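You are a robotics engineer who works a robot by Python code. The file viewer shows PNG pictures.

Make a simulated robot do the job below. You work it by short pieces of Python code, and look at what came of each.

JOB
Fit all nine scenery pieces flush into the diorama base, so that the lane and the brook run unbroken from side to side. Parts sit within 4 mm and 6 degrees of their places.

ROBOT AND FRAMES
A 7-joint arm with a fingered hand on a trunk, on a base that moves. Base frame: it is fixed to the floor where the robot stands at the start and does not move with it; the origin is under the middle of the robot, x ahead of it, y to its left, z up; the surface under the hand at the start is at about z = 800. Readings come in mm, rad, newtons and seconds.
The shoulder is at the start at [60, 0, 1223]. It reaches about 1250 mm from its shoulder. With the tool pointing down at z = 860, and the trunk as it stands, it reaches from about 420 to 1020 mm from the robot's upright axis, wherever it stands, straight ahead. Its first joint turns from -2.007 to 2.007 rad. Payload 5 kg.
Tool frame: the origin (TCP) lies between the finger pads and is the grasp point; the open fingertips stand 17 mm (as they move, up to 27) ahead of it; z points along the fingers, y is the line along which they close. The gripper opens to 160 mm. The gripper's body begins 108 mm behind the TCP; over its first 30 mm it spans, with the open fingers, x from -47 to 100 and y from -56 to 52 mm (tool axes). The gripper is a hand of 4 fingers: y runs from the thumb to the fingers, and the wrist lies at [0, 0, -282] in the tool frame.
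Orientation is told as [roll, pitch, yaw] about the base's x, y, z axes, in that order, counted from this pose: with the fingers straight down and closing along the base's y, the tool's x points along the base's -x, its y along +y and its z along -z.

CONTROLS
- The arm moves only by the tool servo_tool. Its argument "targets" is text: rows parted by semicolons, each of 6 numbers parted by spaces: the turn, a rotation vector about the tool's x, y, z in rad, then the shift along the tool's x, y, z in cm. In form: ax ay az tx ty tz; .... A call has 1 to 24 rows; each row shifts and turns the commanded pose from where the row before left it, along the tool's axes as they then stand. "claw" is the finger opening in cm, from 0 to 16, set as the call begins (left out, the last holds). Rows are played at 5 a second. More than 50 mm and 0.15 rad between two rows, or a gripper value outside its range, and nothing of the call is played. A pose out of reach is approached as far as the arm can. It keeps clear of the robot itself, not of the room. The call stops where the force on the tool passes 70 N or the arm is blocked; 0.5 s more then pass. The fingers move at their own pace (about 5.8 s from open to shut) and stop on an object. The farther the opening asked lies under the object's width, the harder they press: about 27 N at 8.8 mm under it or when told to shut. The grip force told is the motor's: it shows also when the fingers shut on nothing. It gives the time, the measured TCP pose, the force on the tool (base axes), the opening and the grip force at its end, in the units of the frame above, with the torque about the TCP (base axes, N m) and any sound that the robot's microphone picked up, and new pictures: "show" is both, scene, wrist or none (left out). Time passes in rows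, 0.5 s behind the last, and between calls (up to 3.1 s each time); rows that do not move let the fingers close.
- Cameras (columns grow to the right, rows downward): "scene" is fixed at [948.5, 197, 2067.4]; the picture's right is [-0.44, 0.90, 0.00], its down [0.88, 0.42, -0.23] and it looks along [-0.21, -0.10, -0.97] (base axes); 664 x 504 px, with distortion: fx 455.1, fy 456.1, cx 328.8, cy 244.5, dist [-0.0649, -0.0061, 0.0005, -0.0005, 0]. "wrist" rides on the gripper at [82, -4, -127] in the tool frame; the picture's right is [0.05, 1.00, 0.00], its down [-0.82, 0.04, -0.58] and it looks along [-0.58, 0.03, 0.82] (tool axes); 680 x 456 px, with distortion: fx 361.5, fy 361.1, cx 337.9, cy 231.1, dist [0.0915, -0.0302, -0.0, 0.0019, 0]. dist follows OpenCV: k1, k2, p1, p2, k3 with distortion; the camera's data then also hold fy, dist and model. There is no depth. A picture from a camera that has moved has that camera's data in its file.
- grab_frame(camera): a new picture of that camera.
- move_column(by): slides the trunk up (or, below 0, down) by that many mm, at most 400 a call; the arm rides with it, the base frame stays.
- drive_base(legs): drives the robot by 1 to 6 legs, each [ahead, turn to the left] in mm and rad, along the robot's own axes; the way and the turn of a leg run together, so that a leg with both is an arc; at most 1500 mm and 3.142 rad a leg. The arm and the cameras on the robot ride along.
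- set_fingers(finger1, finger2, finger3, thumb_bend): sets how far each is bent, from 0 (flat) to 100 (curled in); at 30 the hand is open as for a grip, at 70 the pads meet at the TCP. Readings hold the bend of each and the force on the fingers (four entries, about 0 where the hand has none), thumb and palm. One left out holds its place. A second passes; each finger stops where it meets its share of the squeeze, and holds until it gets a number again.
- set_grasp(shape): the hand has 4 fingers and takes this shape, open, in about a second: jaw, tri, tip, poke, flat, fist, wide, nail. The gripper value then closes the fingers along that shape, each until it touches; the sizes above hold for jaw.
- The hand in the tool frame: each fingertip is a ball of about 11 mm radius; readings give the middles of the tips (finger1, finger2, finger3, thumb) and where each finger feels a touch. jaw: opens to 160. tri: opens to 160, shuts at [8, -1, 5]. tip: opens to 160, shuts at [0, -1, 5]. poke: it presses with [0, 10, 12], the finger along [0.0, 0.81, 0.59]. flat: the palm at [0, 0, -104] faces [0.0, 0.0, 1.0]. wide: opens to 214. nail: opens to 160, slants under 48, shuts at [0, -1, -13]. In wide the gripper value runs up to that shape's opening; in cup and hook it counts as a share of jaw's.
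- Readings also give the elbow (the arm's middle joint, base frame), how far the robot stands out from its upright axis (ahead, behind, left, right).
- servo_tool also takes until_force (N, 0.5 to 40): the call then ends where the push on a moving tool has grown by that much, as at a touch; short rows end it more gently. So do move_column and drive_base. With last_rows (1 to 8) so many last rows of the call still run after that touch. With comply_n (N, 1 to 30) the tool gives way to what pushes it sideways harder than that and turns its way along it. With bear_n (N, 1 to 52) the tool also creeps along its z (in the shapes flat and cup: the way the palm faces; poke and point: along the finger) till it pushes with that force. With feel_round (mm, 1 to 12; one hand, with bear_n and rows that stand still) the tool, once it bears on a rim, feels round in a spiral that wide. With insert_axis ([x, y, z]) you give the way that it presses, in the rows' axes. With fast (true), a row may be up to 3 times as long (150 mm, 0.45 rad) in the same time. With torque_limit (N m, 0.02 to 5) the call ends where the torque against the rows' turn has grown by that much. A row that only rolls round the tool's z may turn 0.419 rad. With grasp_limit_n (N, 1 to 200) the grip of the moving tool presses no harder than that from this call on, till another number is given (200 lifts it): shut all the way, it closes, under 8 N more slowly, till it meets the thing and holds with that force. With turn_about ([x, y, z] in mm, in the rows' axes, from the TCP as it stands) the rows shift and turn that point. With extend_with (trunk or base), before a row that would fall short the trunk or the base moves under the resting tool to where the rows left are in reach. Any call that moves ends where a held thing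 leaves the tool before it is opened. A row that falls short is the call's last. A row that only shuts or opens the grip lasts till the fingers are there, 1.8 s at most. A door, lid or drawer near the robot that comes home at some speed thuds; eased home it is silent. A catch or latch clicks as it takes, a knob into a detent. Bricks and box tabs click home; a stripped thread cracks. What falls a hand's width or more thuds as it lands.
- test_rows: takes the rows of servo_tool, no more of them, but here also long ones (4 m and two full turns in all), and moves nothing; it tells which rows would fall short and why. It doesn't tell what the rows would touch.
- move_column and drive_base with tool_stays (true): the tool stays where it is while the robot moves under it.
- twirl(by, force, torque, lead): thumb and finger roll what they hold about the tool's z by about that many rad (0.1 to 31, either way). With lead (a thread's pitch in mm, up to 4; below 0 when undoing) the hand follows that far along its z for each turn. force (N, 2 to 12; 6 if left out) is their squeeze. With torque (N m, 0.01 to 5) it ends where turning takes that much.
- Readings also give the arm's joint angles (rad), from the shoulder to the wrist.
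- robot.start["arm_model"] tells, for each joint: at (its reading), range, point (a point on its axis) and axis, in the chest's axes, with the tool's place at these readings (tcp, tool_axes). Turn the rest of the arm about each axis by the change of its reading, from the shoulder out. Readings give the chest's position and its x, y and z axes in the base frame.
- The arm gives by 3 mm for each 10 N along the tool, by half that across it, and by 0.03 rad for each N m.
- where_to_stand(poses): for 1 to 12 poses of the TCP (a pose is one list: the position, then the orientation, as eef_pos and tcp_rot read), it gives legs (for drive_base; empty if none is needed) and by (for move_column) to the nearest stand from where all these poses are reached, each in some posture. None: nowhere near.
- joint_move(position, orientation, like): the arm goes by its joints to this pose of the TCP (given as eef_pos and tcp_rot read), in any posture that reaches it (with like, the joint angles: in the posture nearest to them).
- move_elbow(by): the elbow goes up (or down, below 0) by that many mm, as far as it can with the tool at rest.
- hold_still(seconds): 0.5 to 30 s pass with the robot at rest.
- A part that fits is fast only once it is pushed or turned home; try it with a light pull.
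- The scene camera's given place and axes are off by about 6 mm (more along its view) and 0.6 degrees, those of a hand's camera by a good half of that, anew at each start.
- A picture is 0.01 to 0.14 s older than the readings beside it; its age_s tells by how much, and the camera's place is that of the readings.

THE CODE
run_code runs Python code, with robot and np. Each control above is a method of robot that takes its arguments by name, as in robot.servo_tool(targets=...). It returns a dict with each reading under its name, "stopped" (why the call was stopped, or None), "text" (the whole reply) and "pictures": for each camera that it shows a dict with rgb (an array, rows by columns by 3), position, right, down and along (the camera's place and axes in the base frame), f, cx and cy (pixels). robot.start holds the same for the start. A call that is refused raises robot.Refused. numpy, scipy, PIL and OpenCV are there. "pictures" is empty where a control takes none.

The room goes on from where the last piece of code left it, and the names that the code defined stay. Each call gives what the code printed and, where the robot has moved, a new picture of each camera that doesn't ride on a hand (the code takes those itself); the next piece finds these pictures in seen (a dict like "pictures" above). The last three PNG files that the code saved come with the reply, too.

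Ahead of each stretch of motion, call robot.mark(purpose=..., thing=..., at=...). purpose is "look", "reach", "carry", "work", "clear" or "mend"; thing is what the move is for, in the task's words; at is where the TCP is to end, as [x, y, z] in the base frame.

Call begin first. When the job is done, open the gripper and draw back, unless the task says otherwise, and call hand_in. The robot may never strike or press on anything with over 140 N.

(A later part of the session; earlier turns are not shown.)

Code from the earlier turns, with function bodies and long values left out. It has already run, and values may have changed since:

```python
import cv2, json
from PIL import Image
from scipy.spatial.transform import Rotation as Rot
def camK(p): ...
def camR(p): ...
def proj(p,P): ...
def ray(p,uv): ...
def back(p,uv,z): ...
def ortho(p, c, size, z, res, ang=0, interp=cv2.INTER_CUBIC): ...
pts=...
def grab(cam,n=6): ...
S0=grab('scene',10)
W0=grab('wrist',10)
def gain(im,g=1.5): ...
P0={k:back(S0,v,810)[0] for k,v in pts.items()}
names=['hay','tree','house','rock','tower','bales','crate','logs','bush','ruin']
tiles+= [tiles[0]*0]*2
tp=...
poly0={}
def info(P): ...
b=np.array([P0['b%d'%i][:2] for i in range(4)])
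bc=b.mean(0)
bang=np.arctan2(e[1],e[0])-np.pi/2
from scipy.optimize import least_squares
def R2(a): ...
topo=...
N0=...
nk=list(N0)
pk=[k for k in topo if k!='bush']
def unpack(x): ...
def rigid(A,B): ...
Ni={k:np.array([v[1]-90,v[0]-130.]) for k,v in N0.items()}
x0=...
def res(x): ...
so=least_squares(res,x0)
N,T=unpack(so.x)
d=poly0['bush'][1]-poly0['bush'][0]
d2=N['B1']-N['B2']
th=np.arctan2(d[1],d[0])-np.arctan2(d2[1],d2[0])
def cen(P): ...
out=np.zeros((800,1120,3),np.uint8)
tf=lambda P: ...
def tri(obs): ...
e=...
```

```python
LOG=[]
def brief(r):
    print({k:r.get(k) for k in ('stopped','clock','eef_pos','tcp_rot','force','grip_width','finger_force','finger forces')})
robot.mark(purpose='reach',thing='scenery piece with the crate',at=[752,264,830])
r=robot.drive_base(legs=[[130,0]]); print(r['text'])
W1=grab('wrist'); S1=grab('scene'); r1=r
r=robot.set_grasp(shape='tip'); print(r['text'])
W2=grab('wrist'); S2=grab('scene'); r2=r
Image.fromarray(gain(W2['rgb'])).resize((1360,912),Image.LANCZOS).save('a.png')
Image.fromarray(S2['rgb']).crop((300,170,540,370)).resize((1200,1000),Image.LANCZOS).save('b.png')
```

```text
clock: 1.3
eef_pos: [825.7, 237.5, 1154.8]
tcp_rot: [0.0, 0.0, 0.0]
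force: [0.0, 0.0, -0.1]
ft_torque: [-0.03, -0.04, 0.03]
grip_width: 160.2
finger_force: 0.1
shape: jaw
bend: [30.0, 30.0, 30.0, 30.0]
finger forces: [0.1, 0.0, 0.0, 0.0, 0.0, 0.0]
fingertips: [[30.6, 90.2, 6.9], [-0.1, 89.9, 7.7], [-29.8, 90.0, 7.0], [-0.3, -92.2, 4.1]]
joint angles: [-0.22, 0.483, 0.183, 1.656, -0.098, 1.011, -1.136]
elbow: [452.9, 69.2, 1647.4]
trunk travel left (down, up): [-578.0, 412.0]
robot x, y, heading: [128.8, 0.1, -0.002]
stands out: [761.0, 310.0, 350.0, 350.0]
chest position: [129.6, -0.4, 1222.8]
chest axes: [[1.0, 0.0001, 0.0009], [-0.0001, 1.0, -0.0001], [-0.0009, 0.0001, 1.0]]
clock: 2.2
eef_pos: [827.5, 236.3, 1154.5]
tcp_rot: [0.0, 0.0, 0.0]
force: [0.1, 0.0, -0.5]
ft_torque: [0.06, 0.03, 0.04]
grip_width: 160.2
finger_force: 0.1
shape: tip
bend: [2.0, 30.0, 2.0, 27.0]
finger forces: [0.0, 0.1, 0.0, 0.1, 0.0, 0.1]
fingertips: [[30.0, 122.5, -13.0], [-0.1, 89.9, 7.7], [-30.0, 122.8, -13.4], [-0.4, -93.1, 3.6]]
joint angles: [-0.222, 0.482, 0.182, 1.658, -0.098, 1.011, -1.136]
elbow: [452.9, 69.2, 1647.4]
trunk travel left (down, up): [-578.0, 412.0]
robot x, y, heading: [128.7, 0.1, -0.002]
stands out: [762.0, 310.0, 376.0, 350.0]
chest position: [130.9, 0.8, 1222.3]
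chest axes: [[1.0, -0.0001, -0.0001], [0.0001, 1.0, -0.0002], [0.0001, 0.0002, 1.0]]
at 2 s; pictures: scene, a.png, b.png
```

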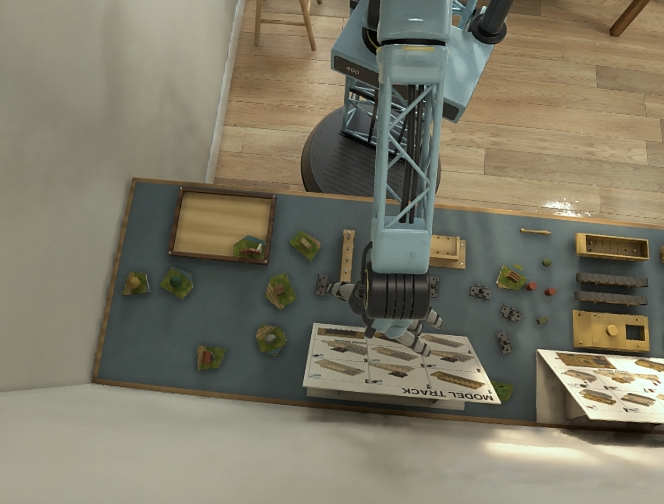

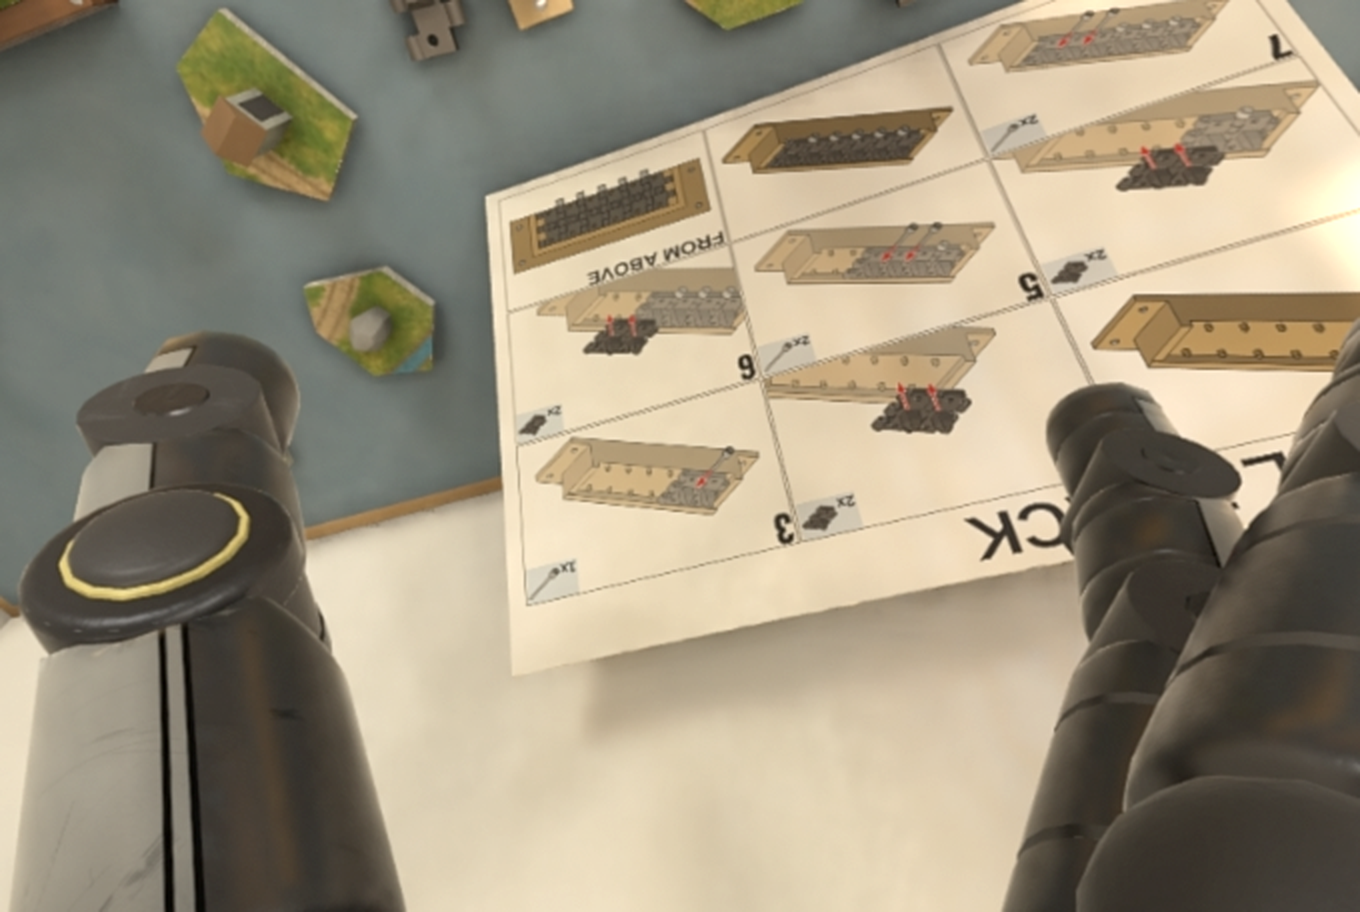

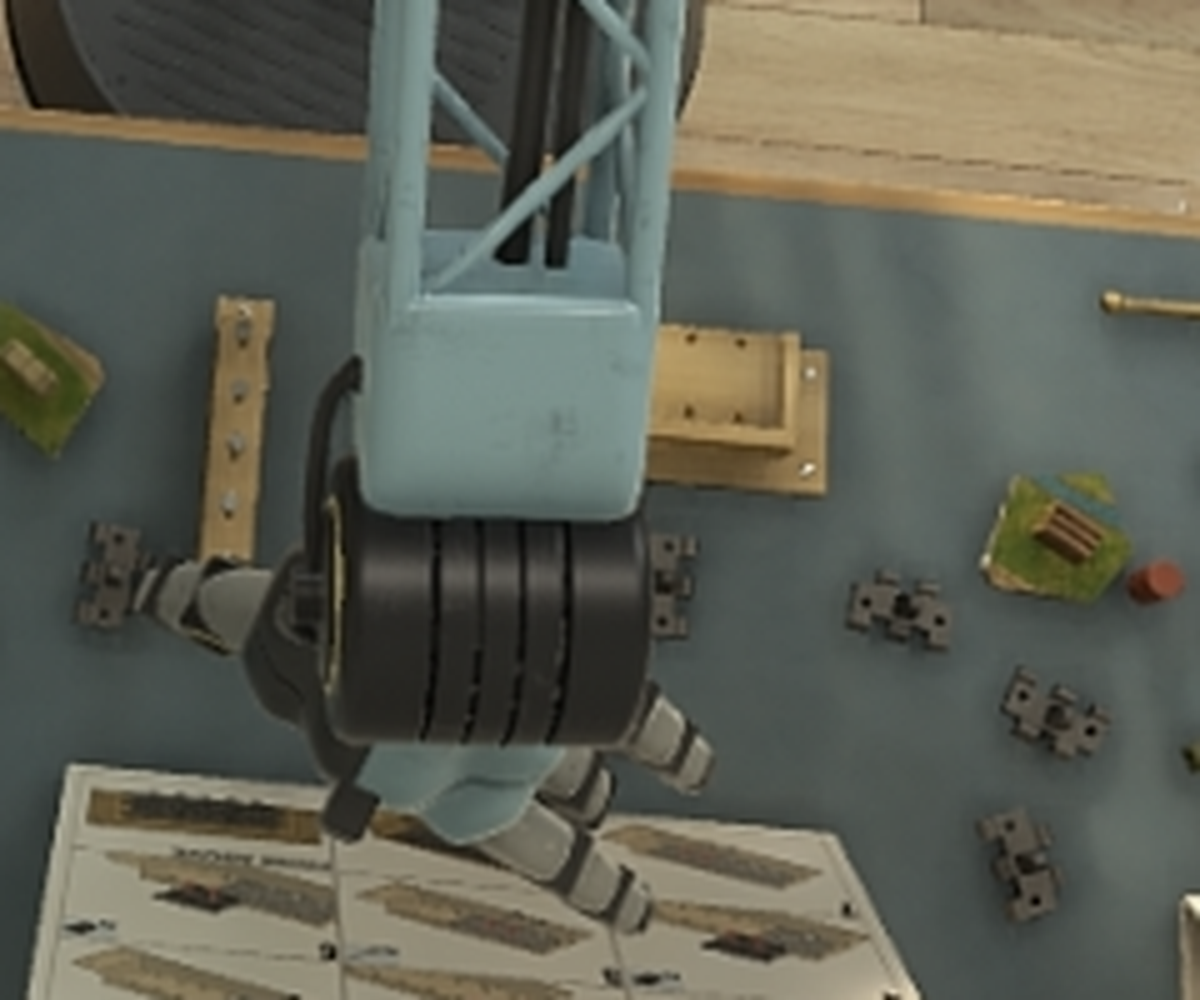

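```python
def zoom(p,box,s=6,g=1.6,step=10):
    x0,y0,x1,y1=box
    M=np.array([[s,0,-x0*s],[0,s,-y0*s]],float)
    im=cv2.warpAffine(gain(p['rgb'],g),M,((x1-x0)*s,(y1-y0)*s),flags=cv2.INTER_CUBIC)
    for x in range((x0//step+1)*step,x1,step):
        cv2.line(im,((x-x0)*s,0),((x-x0)*s,8),(255,255,0),1); cv2.putText(im,str(x),((x-x0)*s-12,20),0,0.4,(255,255,0),1)
    for y in range((y0//step+1)*step,y1,step):
        cv2.line(im,(0,(y-y0)*s),(8,(y-y0)*s),(255,255,0),1); cv2.putText(im,str(y),(10,(y-y0)*s+4),0,0.4,(255,255,0),1)
    return im
Image.fromarray(np.hstack([zoom(W0,(115,115,240,265),5),zoom(W1,(80,0,230,200),5)[:750]])).save('a.png')
Image.fromarray(np.hstack([zoom(W0,(0,0,180,150),5),zoom(W0,(315,0,400,150),5)])).save('b.png')
for nm,a,b_ in [('tower T2',(197,161),(176,59)),('tower C',(185,190.5),(164,99.5)),('tower A',(125,144),(88.5,34)),('rock A',(173,223),(151.5,143.5)),('rock I',(228,248),(216,185)),('card top',(264,412.5),(256,337.5)),('card bot',(251.5,188),(242,97.5))]:
    X,e=tri([(W0,a),(W1,b_)]); print(nm,X.round(1),tf(X),e)
print(W1['position'],W2['position'],W1['along'],W2['along'],W1['right'],W2['right'],r1['tcp_rot'],r2['tcp_rot'])
```

```text
tower T2 [843.4  45.1 803.5] [ 805. -256.] [array([ 0.3, -0. ]), array([-0.4, -0. ])]
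tower C [890.8  20.4 805.5] [ 841. -296.] [array([ 0.5, -0.1]), array([-0.6,  0. ])]
tower A [824.9 -46.6 802.9] [ 755. -335.] [array([-0.,  0.]), array([0., 0.])]
rock A [950.4  -9.5 805.6] [ 886. -345.] [array([ 0.3, -0.1]), array([-0.4,  0. ])]
rock I [1035.4   51.3  757.3] [ 987. -318.] [array([-0.4,  0.1]), array([ 0.4, -0. ])]
card top [1035.1  169.  1056.2] [1028. -208.] [array([ 0.7, -0.2]), array([-0.8,  0.2])]
card bot [882.3 117.5 803.5] [ 867. -202.] [array([ 0.5, -0. ]), array([-0.6, -0. ])]
[ 745.1  233.9 1283.5] [ 745.7  233.5 1282.7] [ 0.5768  0.0292 -0.8164] [ 0.5767  0.0307 -0.8165] [-5.110e-02  9.987e-01 -4.000e-04] [-5.250e-02  9.986e-01  5.000e-04] [0.0, 0.0, 0.0] [0.0, 0.0, 0.0]
at 2 s; pictures: a.png, b.png
```

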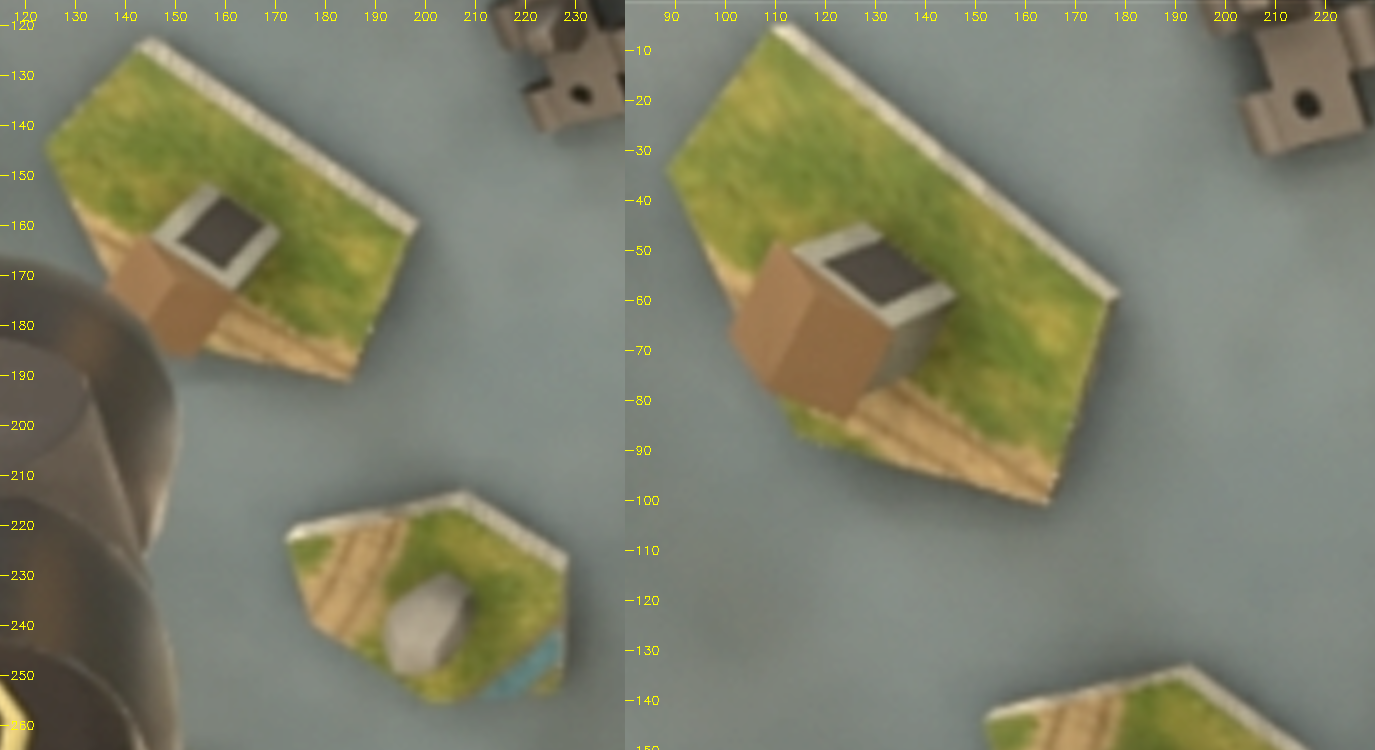

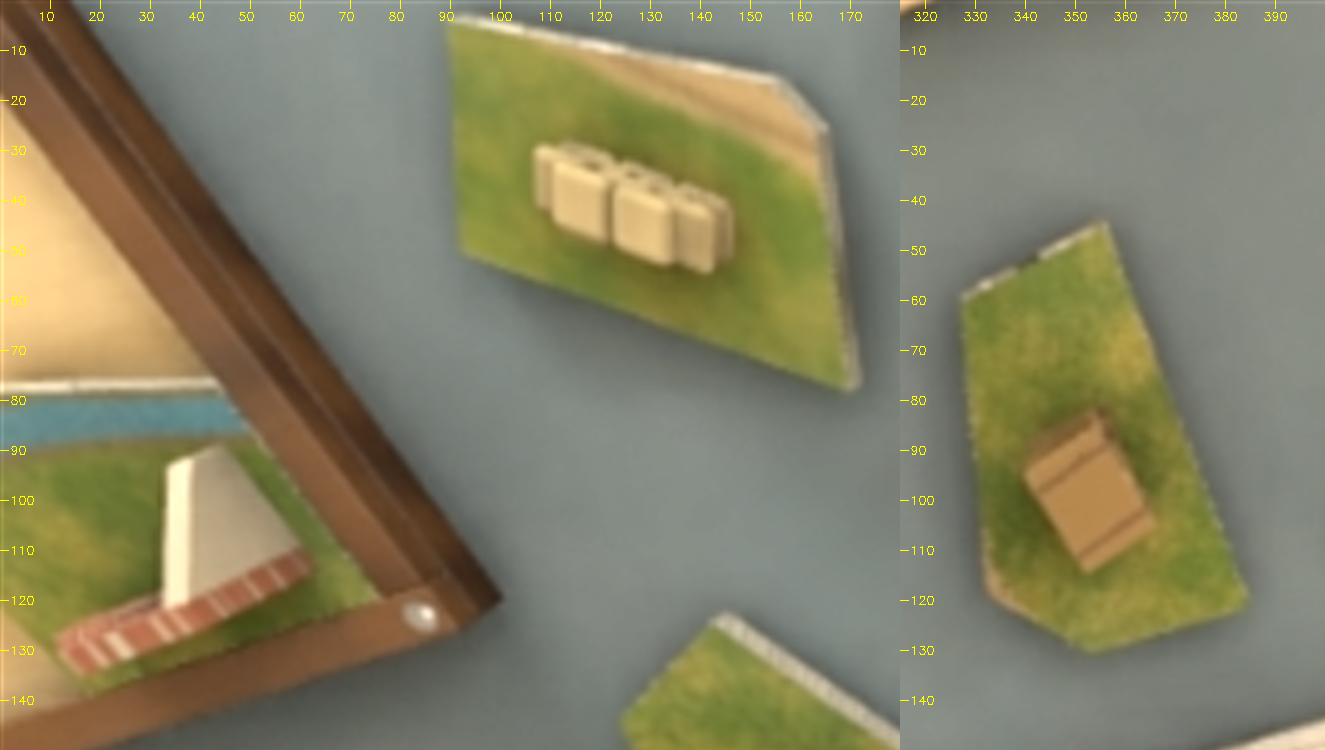

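```python
from scipy.interpolate import CubicSpline
RD=np.diag([-1.,1,-1])
def Rz(a): return Rot.from_rotvec([0,0,a]).as_matrix()
def rv(v): return Rot.from_rotvec(v).as_matrix()
def lg(R): return Rot.from_matrix(R).as_rotvec()
RCT=Rot.from_matrix([RD.T@camR(p).T for p in (W0,W1,W2)]).mean().as_matrix()  # camera axes in tool
PCT=np.array([81.6,-3.8,-127.4])
AM=robot.start['arm_model']
def fk(q,chest):
    R=np.eye(3); t=np.zeros(3)
    for i in range(7):
        Ri=rv(np.array(AM['axis'][i])/np.linalg.norm(AM['axis'][i])*(q[i]-AM['at'][i])); p=np.array(AM['point'][i])
        t=t+R@(p-Ri@p); R=R@Ri
    return R@AM['tcp']+t+chest, R@np.array(AM['tool_axes']).T
def TW(a,b,z): return np.r_[R2(bang)@[a,b],z]
def Rphi(phi,leanx=0,leany=0): return Rz(np.radians(phi-90)+bang)@RD@rv([np.radians(leanx),0,0])@rv([0,np.radians(leany),0])
CMD={'p':np.array([826.6,237.0,1155.0]),'R':RD.copy()}
def rows_for(Ps,Rs):
    p,R=CMD['p'],CMD['R']; out=[]
    for P,Q in zip(Ps,Rs):
        out.append(np.r_[lg(R.T@Q),R.T@(P-p)/10]); p,R=P,Q
    return out
def fmt(rows): return '; '.join(' '.join('%.5f'%v for v in r) for r in rows)
def curve(way,rad=60):
    way=[np.array(w,float) for w in way]; P=[way[0]]
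    for i in range(1,len(way)-1):
        a,b,c=way[i-1:i+2]; la=np.linalg.norm(a-b); lc=np.linalg.norm(c-b)
        ra=min(rad,la*.5); rc=min(rad*2,lc*.5) if i==1 else min(rad,lc*.5)
        if i>1: ra=min(rad*2,la*.5)
        A=b+(a-b)/la*ra; C=b+(c-b)/lc*rc
        for t in np.linspace(0,1,12): P.append((1-t)**2*A+2*t*(1-t)*b+t*t*C)
    P.append(way[-1]); P=np.array(P); s=np.r_[0,np.cumsum(np.linalg.norm(np.diff(P,axis=0),axis=1)+1e-9)]
    return P,s
def ease(u,e=0.25):
    u=np.clip(u,0,1); v=1/(1-e)
    return np.where(u<e,v*u*u/(2*e),np.where(u>1-e,1-v*(1-u)**2/(2*e),v*(u-e/2)))
def yaw_of(R): return np.arctan2(-R[0,1],R[1,1])
def plan(way,R1=None,dyaw=None,step=42,turn=(0,1),nmin=2,rad=60):
    R0=CMD['R']; R1=R0 if R1 is None else R1
    P,s=curve([CMD['p']]+list(way),rad)
    y0,y1=yaw_of(R0),yaw_of(R1); d=(y1-y0+np.pi)%(2*np.pi)-np.pi
    if dyaw is not None: d+=2*np.pi*np.round((np.radians(dyaw)-d)/(2*np.pi))
    L0=Rz(-y0)@R0; dl=lg(L0.T@Rz(-y1)@R1)
    n=int(max(nmin,np.ceil(s[-1]/.75/step),np.ceil(np.hypot(d,np.linalg.norm(dl))/.85/.145/(turn[1]-turn[0]))))
    u=np.arange(1,n+1)/n; ss=ease(u)*s[-1]; w=ease((u-turn[0])/(turn[1]-turn[0]),.15)
    Ps=np.stack([np.interp(ss,s,P[:,i]) for i in range(3)],1)
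    return Ps,[Rz(y0+d*t)@L0@rv(dl*t) for t in w]
V=[]
def snap(r,tag=''):
    p=grab('wrist',5); p['r']={k:v for k,v in r.items() if k!='pictures'}; p['tag']=tag
    p['Rt']=camR(p).T@RCT.T; pc=p['position']-p['Rt']@PCT
    p['pt']=(pc+np.array(r['eef_pos']))/2; p['cmd']=(CMD['p'].copy(),CMD['R'].copy())
    V.append(p)
    print('V%d'%(len(V)-1),tag,'tcp',p['pt'].round(1),'-cmd',(p['pt']-CMD['p']).round(1),'rot(mrad)',(1000*lg(p['Rt']@CMD['R'].T)).round(1),'F',r['force'],'w',r['grip_width'],r['finger_force'],'j7',r['joint angles'][6],'stop',r['stopped'])
    return p
def play(Ps,Rs,tag='',**kw):
    global last
    n=len(Ps); k=int(np.ceil(n/24)); idx=np.array_split(np.arange(n),k)
    for ii in idx:
        rows=rows_for([Ps[i] for i in ii],[Rs[i] for i in ii])
        r=robot.servo_tool(targets=fmt(rows),**kw); last=r; kw.pop('claw',None)
        CMD['p']=np.array(Ps[ii[-1]],float); CMD['R']=Rs[ii[-1]]
        p=snap(r,tag)
        if r['stopped']:
            print(r['text']); CMD['p']=p['pt'].copy(); CMD['R']=p['Rt'].copy(); break
    return r
def show(p,f='a.png',g=1.5): Image.fromarray(gain(p['rgb'],g)).resize((1360,912),Image.BICUBIC).save(f)
Ps,Rs=plan([TW(870,-400,1060),TW(915,-460,960)],Rphi(91))
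print(len(Ps),robot.test_rows(targets=fmt(rows_for(list(Ps)+[TW(999,-471,830)],Rs+[Rs[-1]])))['text'])
robot.mark(purpose='reach',thing='scenery piece with the well',at=TW(999,-471,832).round().tolist())
r=play(Ps,Rs,'to well',claw=5.0); print(r['text'])
show(V[-1])
```

```text
15 every row is in reach
fingertips at the last pose, as now bent (base frame): [[1028.0, 17.0, 843.0], [1068.0, -3.0, 823.0], [1083.0, 39.0, 843.0], [1135.0, -173.0, 826.0]]
V0 to well tcp [1019.2 -104.9  958.4] -cmd [ 0.7  1.8 -1.6] rot(mrad) [ 3.6 -0.4  0.8] F [-0.4, 0.0, 0.1] w 49.5 0.1 j7 -1.967 stop None
clock: 5.6
eef_pos: [1018.5, -104.9, 958.3]
tcp_rot: [0.004, -0.001, 0.381]
force: [-0.4, 0.0, 0.1]
ft_torque: [-0.01, -0.06, 0.03]
grip_width: 49.5
finger_force: 0.1
shape: tip
bend: [3.0, 58.0, 3.0, 58.0]
finger forces: [0.0, 0.0, 0.0, 0.0, 0.1, 0.1]
fingertips: [[30.0, 120.9, -11.8], [-0.4, 35.5, 6.3], [-30.1, 122.0, -12.1], [0.3, -38.4, 4.2]]
joint angles: [0.232, 0.976, 0.192, 1.222, -0.188, 0.962, -1.967]
elbow: [619.1, -91.0, 1469.0]
joints allow a turn about the tool's z of: [5.585, -1.396]
trunk travel left (down, up): [-578.0, 412.0]
robot x, y, heading: [128.7, 0.1, -0.002]
stands out: [944.0, 310.0, 350.0, 350.0]
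chest position: [128.8, 0.0, 1223.4]
chest axes: [[1.0, -0.0002, 0.0], [0.0002, 1.0, 0.0], [0.0, 0.0, 1.0]]
at 6 s; pictures: scene, a.png
```

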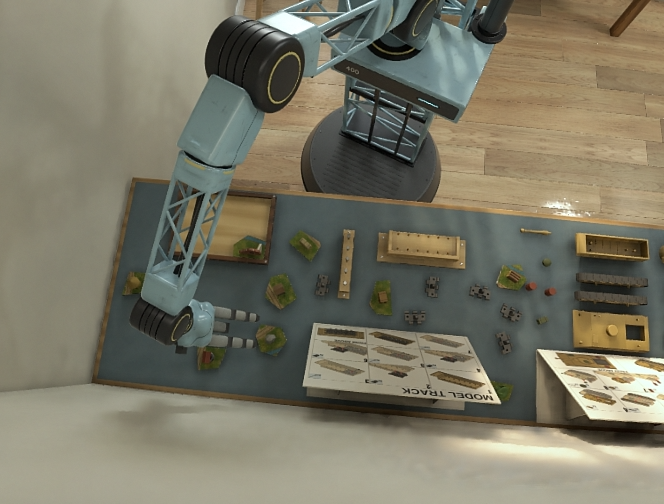

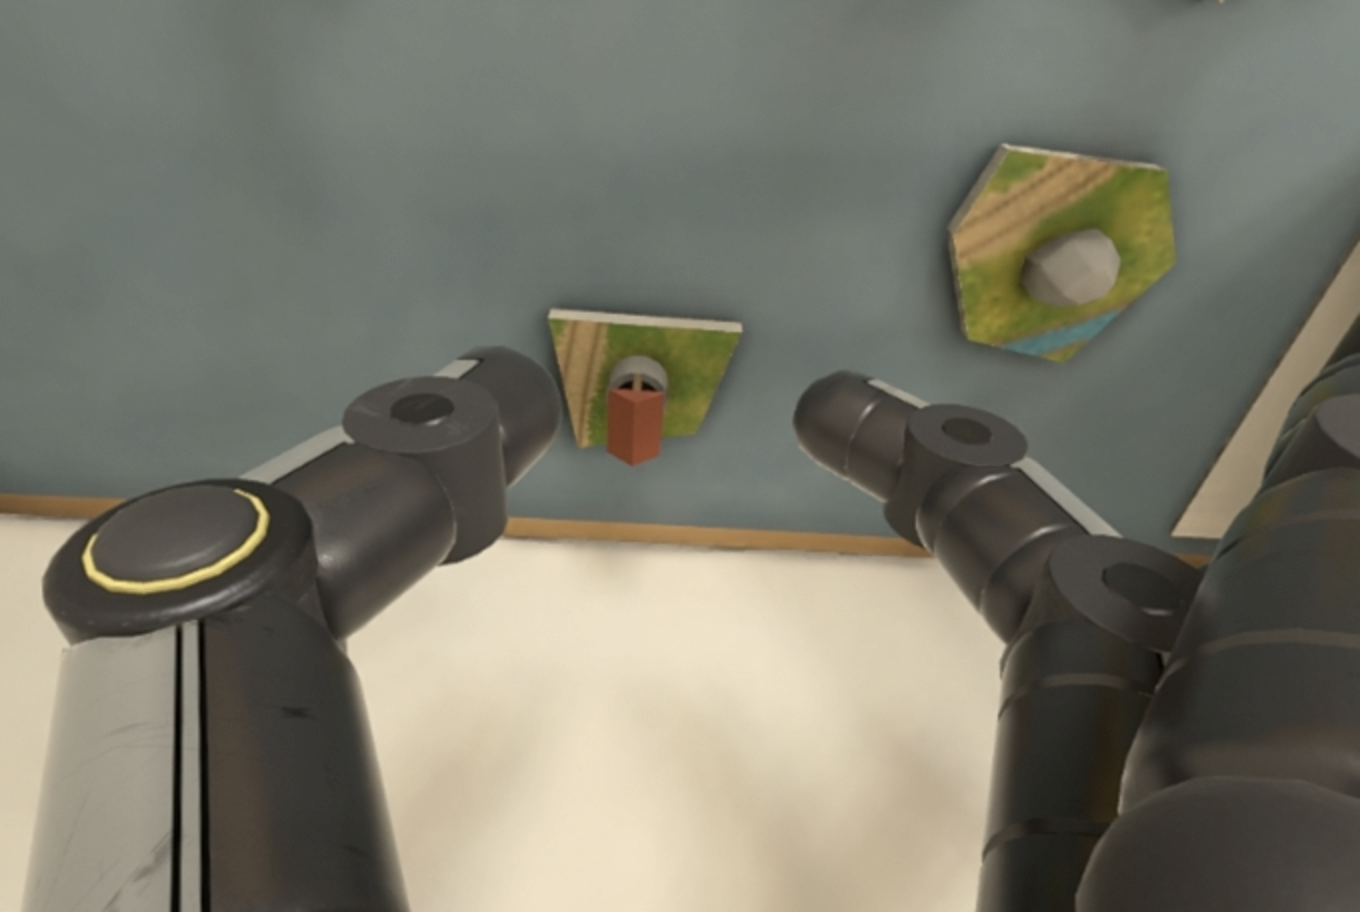

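```python
p=V[0]
Image.fromarray(np.hstack([zoom(p,(265,140,380,245),7),zoom(p,(468,68,592,188),6)[:,:,:][:720].repeat(1,0)[np.minimum(np.arange(735),719)]])).save('a.png')
def toolcam(p):
    q=dict(p); q['position']=PCT; q['right'],q['down'],q['along']=RCT.T; return q
def onx(uv,x):
    d=ray(toolcam(p),uv)[0]; return (PCT+d*(x-PCT[0])/d[0]).round(1)
for nm,uv,x in [('f tip',(421,211),0),('f dip',(483,215),12),('f pip',(570,295),13),('t tip',(251,201),0),('t dip',(211,204),13),('t pip',(88,272),16)]: print(nm,onx(uv,x))
print(proj(toolcam(p),np.array(last['fingertips'])))
for nm,obs in [('rock A',[(W0,(172.5,223.5)),(W1,(151.8,144)),(p,(503,75.5))]),('rock H',[(W0,(228,229)),(W1,(216.5,153.5)),(p,(588,131))]),('rock J',[(W0,(200,256)),(W1,(188,188)),(p,(485.5,169.5))])]:
    X,e=tri(obs); print(nm,X.round(1),e)
print(tf(back(p,[(274.5,159),(371,166),(347,218),(289,224)],807)), info(back(p,[(274.5,159),(371,166),(347,218),(289,224)],807)[:,:2]))
```

```text
f tip [ 0.  36.2  5.7]
f dip [ 12.   52.6 -14.9]
f pip [ 13.   61.9 -55.5]
t tip [  0.  -37.2   7.8]
t dip [ 13.  -45.1 -17.1]
t pip [ 16.  -63.3 -56.9]
[[705.15300985 172.59828064]
 [418.90142135 210.97371631]
 [617.82162152 300.30665927]
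 [246.29717091 204.60097482]]
rock A [951.3  -8.2 807.9] [array([1.2, 0.8]), array([-0.2,  0.9]), array([ 0.4, -4.3])]
rock H [958.1  75.7 808.5] [array([1.1, 1.3]), array([-0.4,  0.1]), array([ 0.2, -3.3])]
rock J [1013.9   25.6  810.6] [array([2.2, 1. ]), array([-1.8,  0.2]), array([-0., -3.])]
[[ 963. -507.]
 [ 964. -427.]
 [1017. -443.]
 [1028. -496.]] (array([80.2, 55.4, 54.4, 65.2]), array([ 80.,  74., 117.,  89.]), 3908)
at 6 s; pictures: a.png
```

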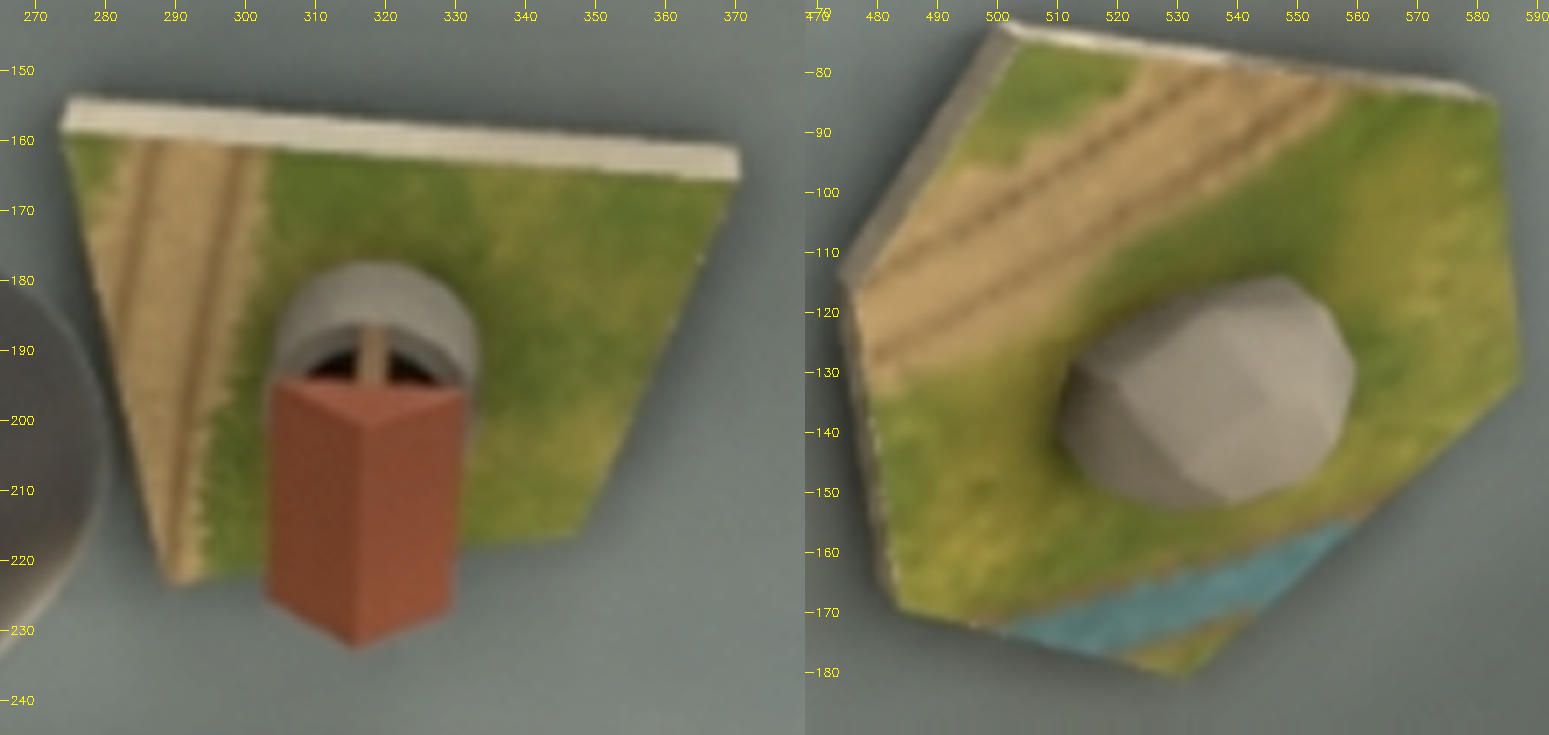

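```python
q=back(p,[(318.5,177.3)],807)[0]; c=q[:2]@R2(bang)+[12.7,0]; print(c)
Ps,Rs=plan([TW(c[0]+1,c[1],900),TW(c[0]+1,c[1],872)],Rphi(90),step=35)
r=play(Ps,Rs,'over well',claw=4.4); print(r['fingertips'])
show(V[-1])
```

```text
[ 990.28328977 -470.45860524]
V1 over well tcp [1094.2  -88.3  871.3] -cmd [ 0.6  1.3 -0.7] rot(mrad) [-1.3  0.8  0.8] F [0.1, 0.3, -0.8] w 44.9 0.0 j7 -1.946 stop None
[[30.0, 124.1, -15.3], [0.2, 32.4, 5.8], [-29.8, 125.3, -15.2], [-0.1, -34.5, 4.2]]
at 7 s; pictures: scene, a.png
```

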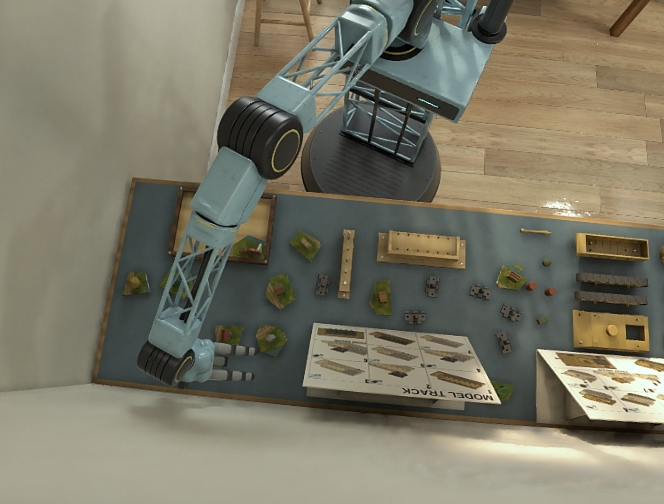

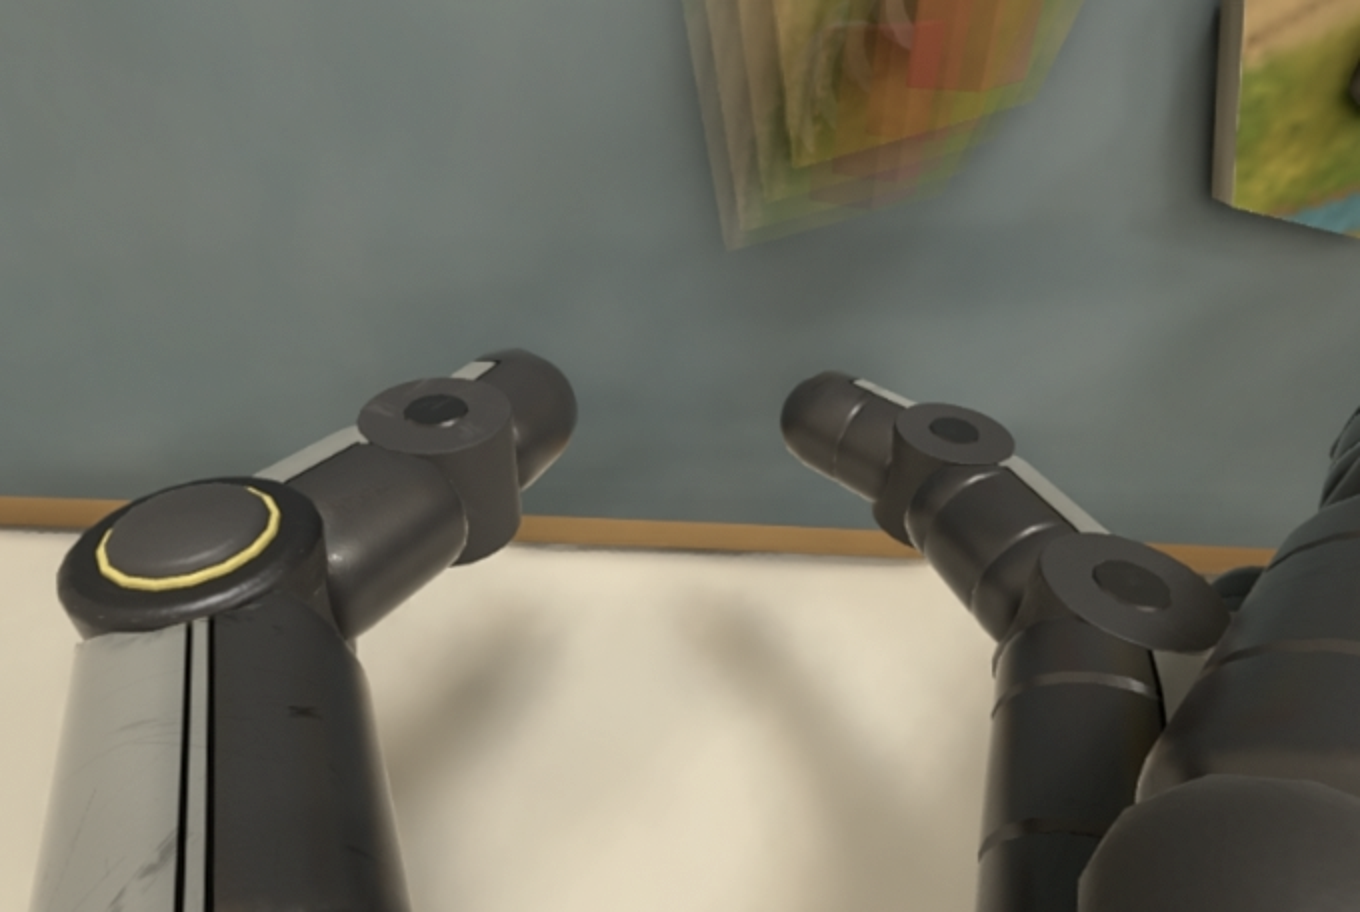

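```python
print(last['text'])
a=robot.grab_frame(camera='wrist'); print(a['text'],a.keys())
w1=grab('wrist',1); s1=grab('scene',1); w2=grab('wrist',1); S3=grab('scene',4)
print(np.abs(w1['rgb'].astype(float)-w2['rgb']).mean(),np.abs(w1['rgb'].astype(float)-w2['rgb']).max())
show(w2)
Image.fromarray(np.hstack([gain(ortho(s,TW(920,-420,0),(340,340),810,0.5,bang)) for s in (S2,S3)])).save('b.png')
```

```text
clock: 7.1
eef_pos: [1093.1, -88.2, 870.9]
tcp_rot: [0.0, 0.002, 0.362]
force: [0.1, 0.3, -0.8]
ft_torque: [-0.02, 0.0, 0.02]
grip_width: 44.9
finger_force: 0.0
shape: tip
bend: [1.0, 59.0, 1.0, 59.0]
finger forces: [0.1, 0.0, 0.0, 0.0, 0.1, 0.1]
fingertips: [[30.0, 124.1, -15.3], [0.2, 32.4, 5.8], [-29.8, 125.3, -15.2], [-0.1, -34.5, 4.2]]
joint angles: [0.169, 1.251, 0.183, 0.841, -0.199, 1.063, -1.946]
elbow: [670.4, -74.2, 1342.0]
joints allow a turn about the tool's z of: [5.411, -1.222]
trunk travel left (down, up): [-578.0, 412.0]
robot x, y, heading: [128.6, 0.1, -0.002]
stands out: [1019.0, 310.0, 350.0, 350.0]
chest position: [129.0, 0.2, 1223.4]
chest axes: [[1.0, -0.0001, -0.0002], [0.0001, 1.0, -0.0001], [0.0002, 0.0001, 1.0]]
taken dict_keys(['stopped', 'text', 'taken', 'pictures'])
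0.8723221964224286 6.0
at 7 s; pictures: a.png, b.png
```

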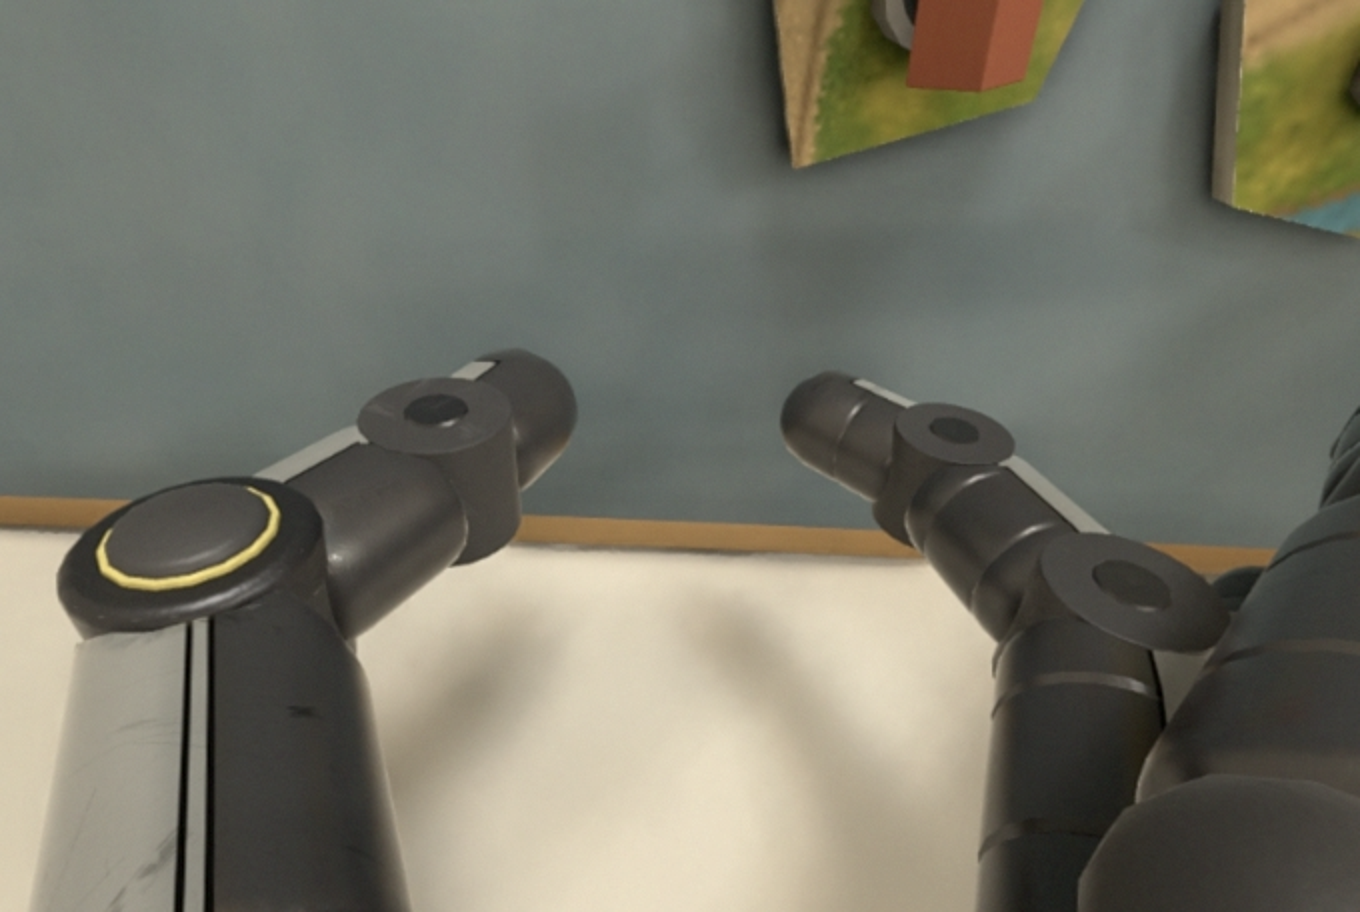

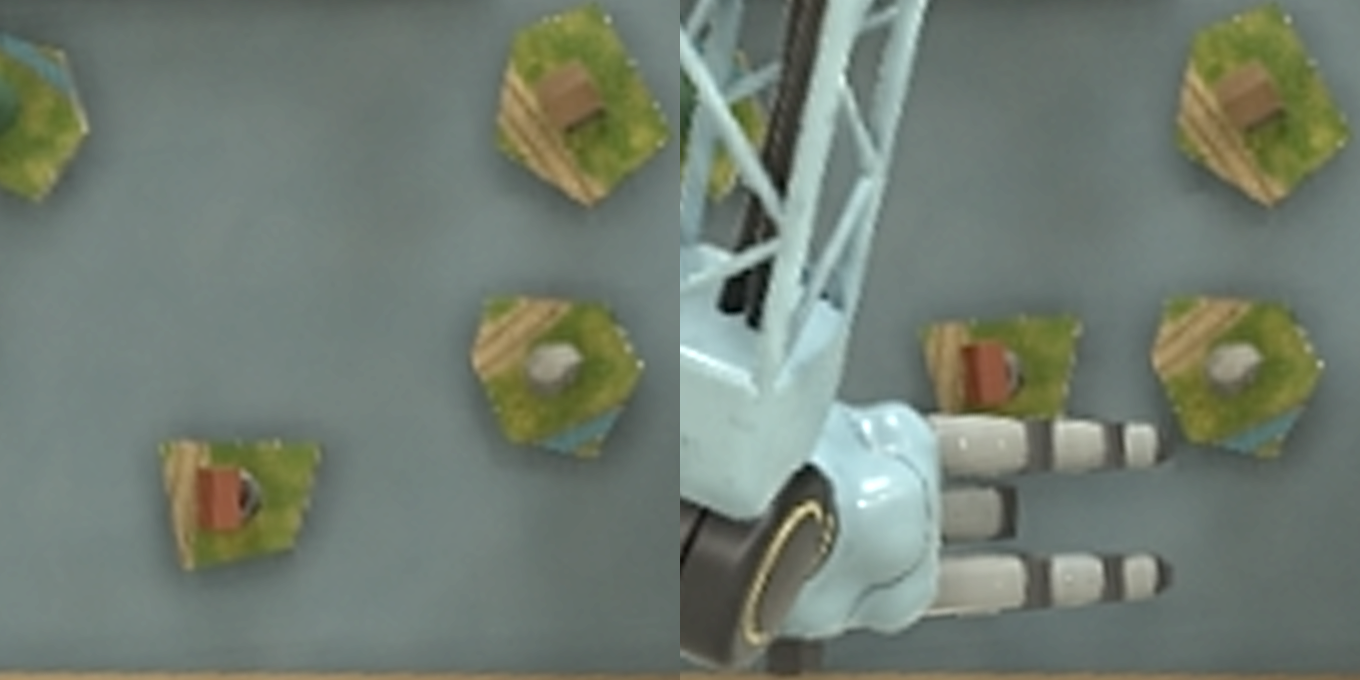

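```python
def grab(cam,n=4):
    ps=[robot.grab_frame(camera=cam)['pictures'][cam]]
    for i in range(30):
        if len(ps)>=n: break
        q=robot.grab_frame(camera=cam)['pictures'][cam]
        if (np.abs(q['rgb'].astype(float)-ps[-1]['rgb'])>25).sum()>20: ps=[]; print('(picture still changing)')
        ps.append(q)
    p=dict(ps[-1]); p['rgb']=np.clip(np.mean([q['rgb'].astype(float) for q in ps],0)+.5,0,255).astype(np.uint8)
    return p
V[1]['rgb']=grab('wrist')['rgb']
tf1=lambda P:(np.asarray(P)[...,:2]@R2(bang)).round(1)
for z in (840,845,850,855): print(z,tf1(back(V[0],[(317,201),(316,232.5)],z)).mean(0))
A=back(V[0],[(347,217),(289,224)],807)[:,:2]; B=back(V[1],[(516,49),(397,84)],807)[:,:2]
t=rigid(A,B); print(np.degrees(t[2]),np.linalg.norm(A[0]-A[1]),np.linalg.norm(B[0]-B[1]))
cw=R2(t[2])@TW(c[0],c[1],0)[:2]+t[:2]; print(tf1(cw))
robot.mark(purpose='reach',thing='scenery piece with the well',at=[round(cw[0]),round(cw[1]),827])
mid=(CMD['p']*.3+np.r_[cw,872]*.7); mid[2]=895
Ps,Rs=plan([mid,np.r_[cw,874]],Rphi(90),step=30)
r=play(Ps,Rs,'over well')
show(V[-1])
```

```text
840 [ 996.75 -470.05]
845 [ 993.45 -469.9 ]
850 [ 990.15 -469.8 ]
855 [ 986.85 -469.7 ]
5.781111971701565 54.48337776271256 55.457068913981814
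[ 916. -420.]
V2 over well tcp [1004.3  -67.3  873.1] -cmd [-1.   1.7 -0.9] rot(mrad) [ 0.3 -2.1  2.1] F [-0.3, 1.0, 0.3] w 44.9 0.0 j7 -1.885 stop None
at 9 s; pictures: scene, a.png
```

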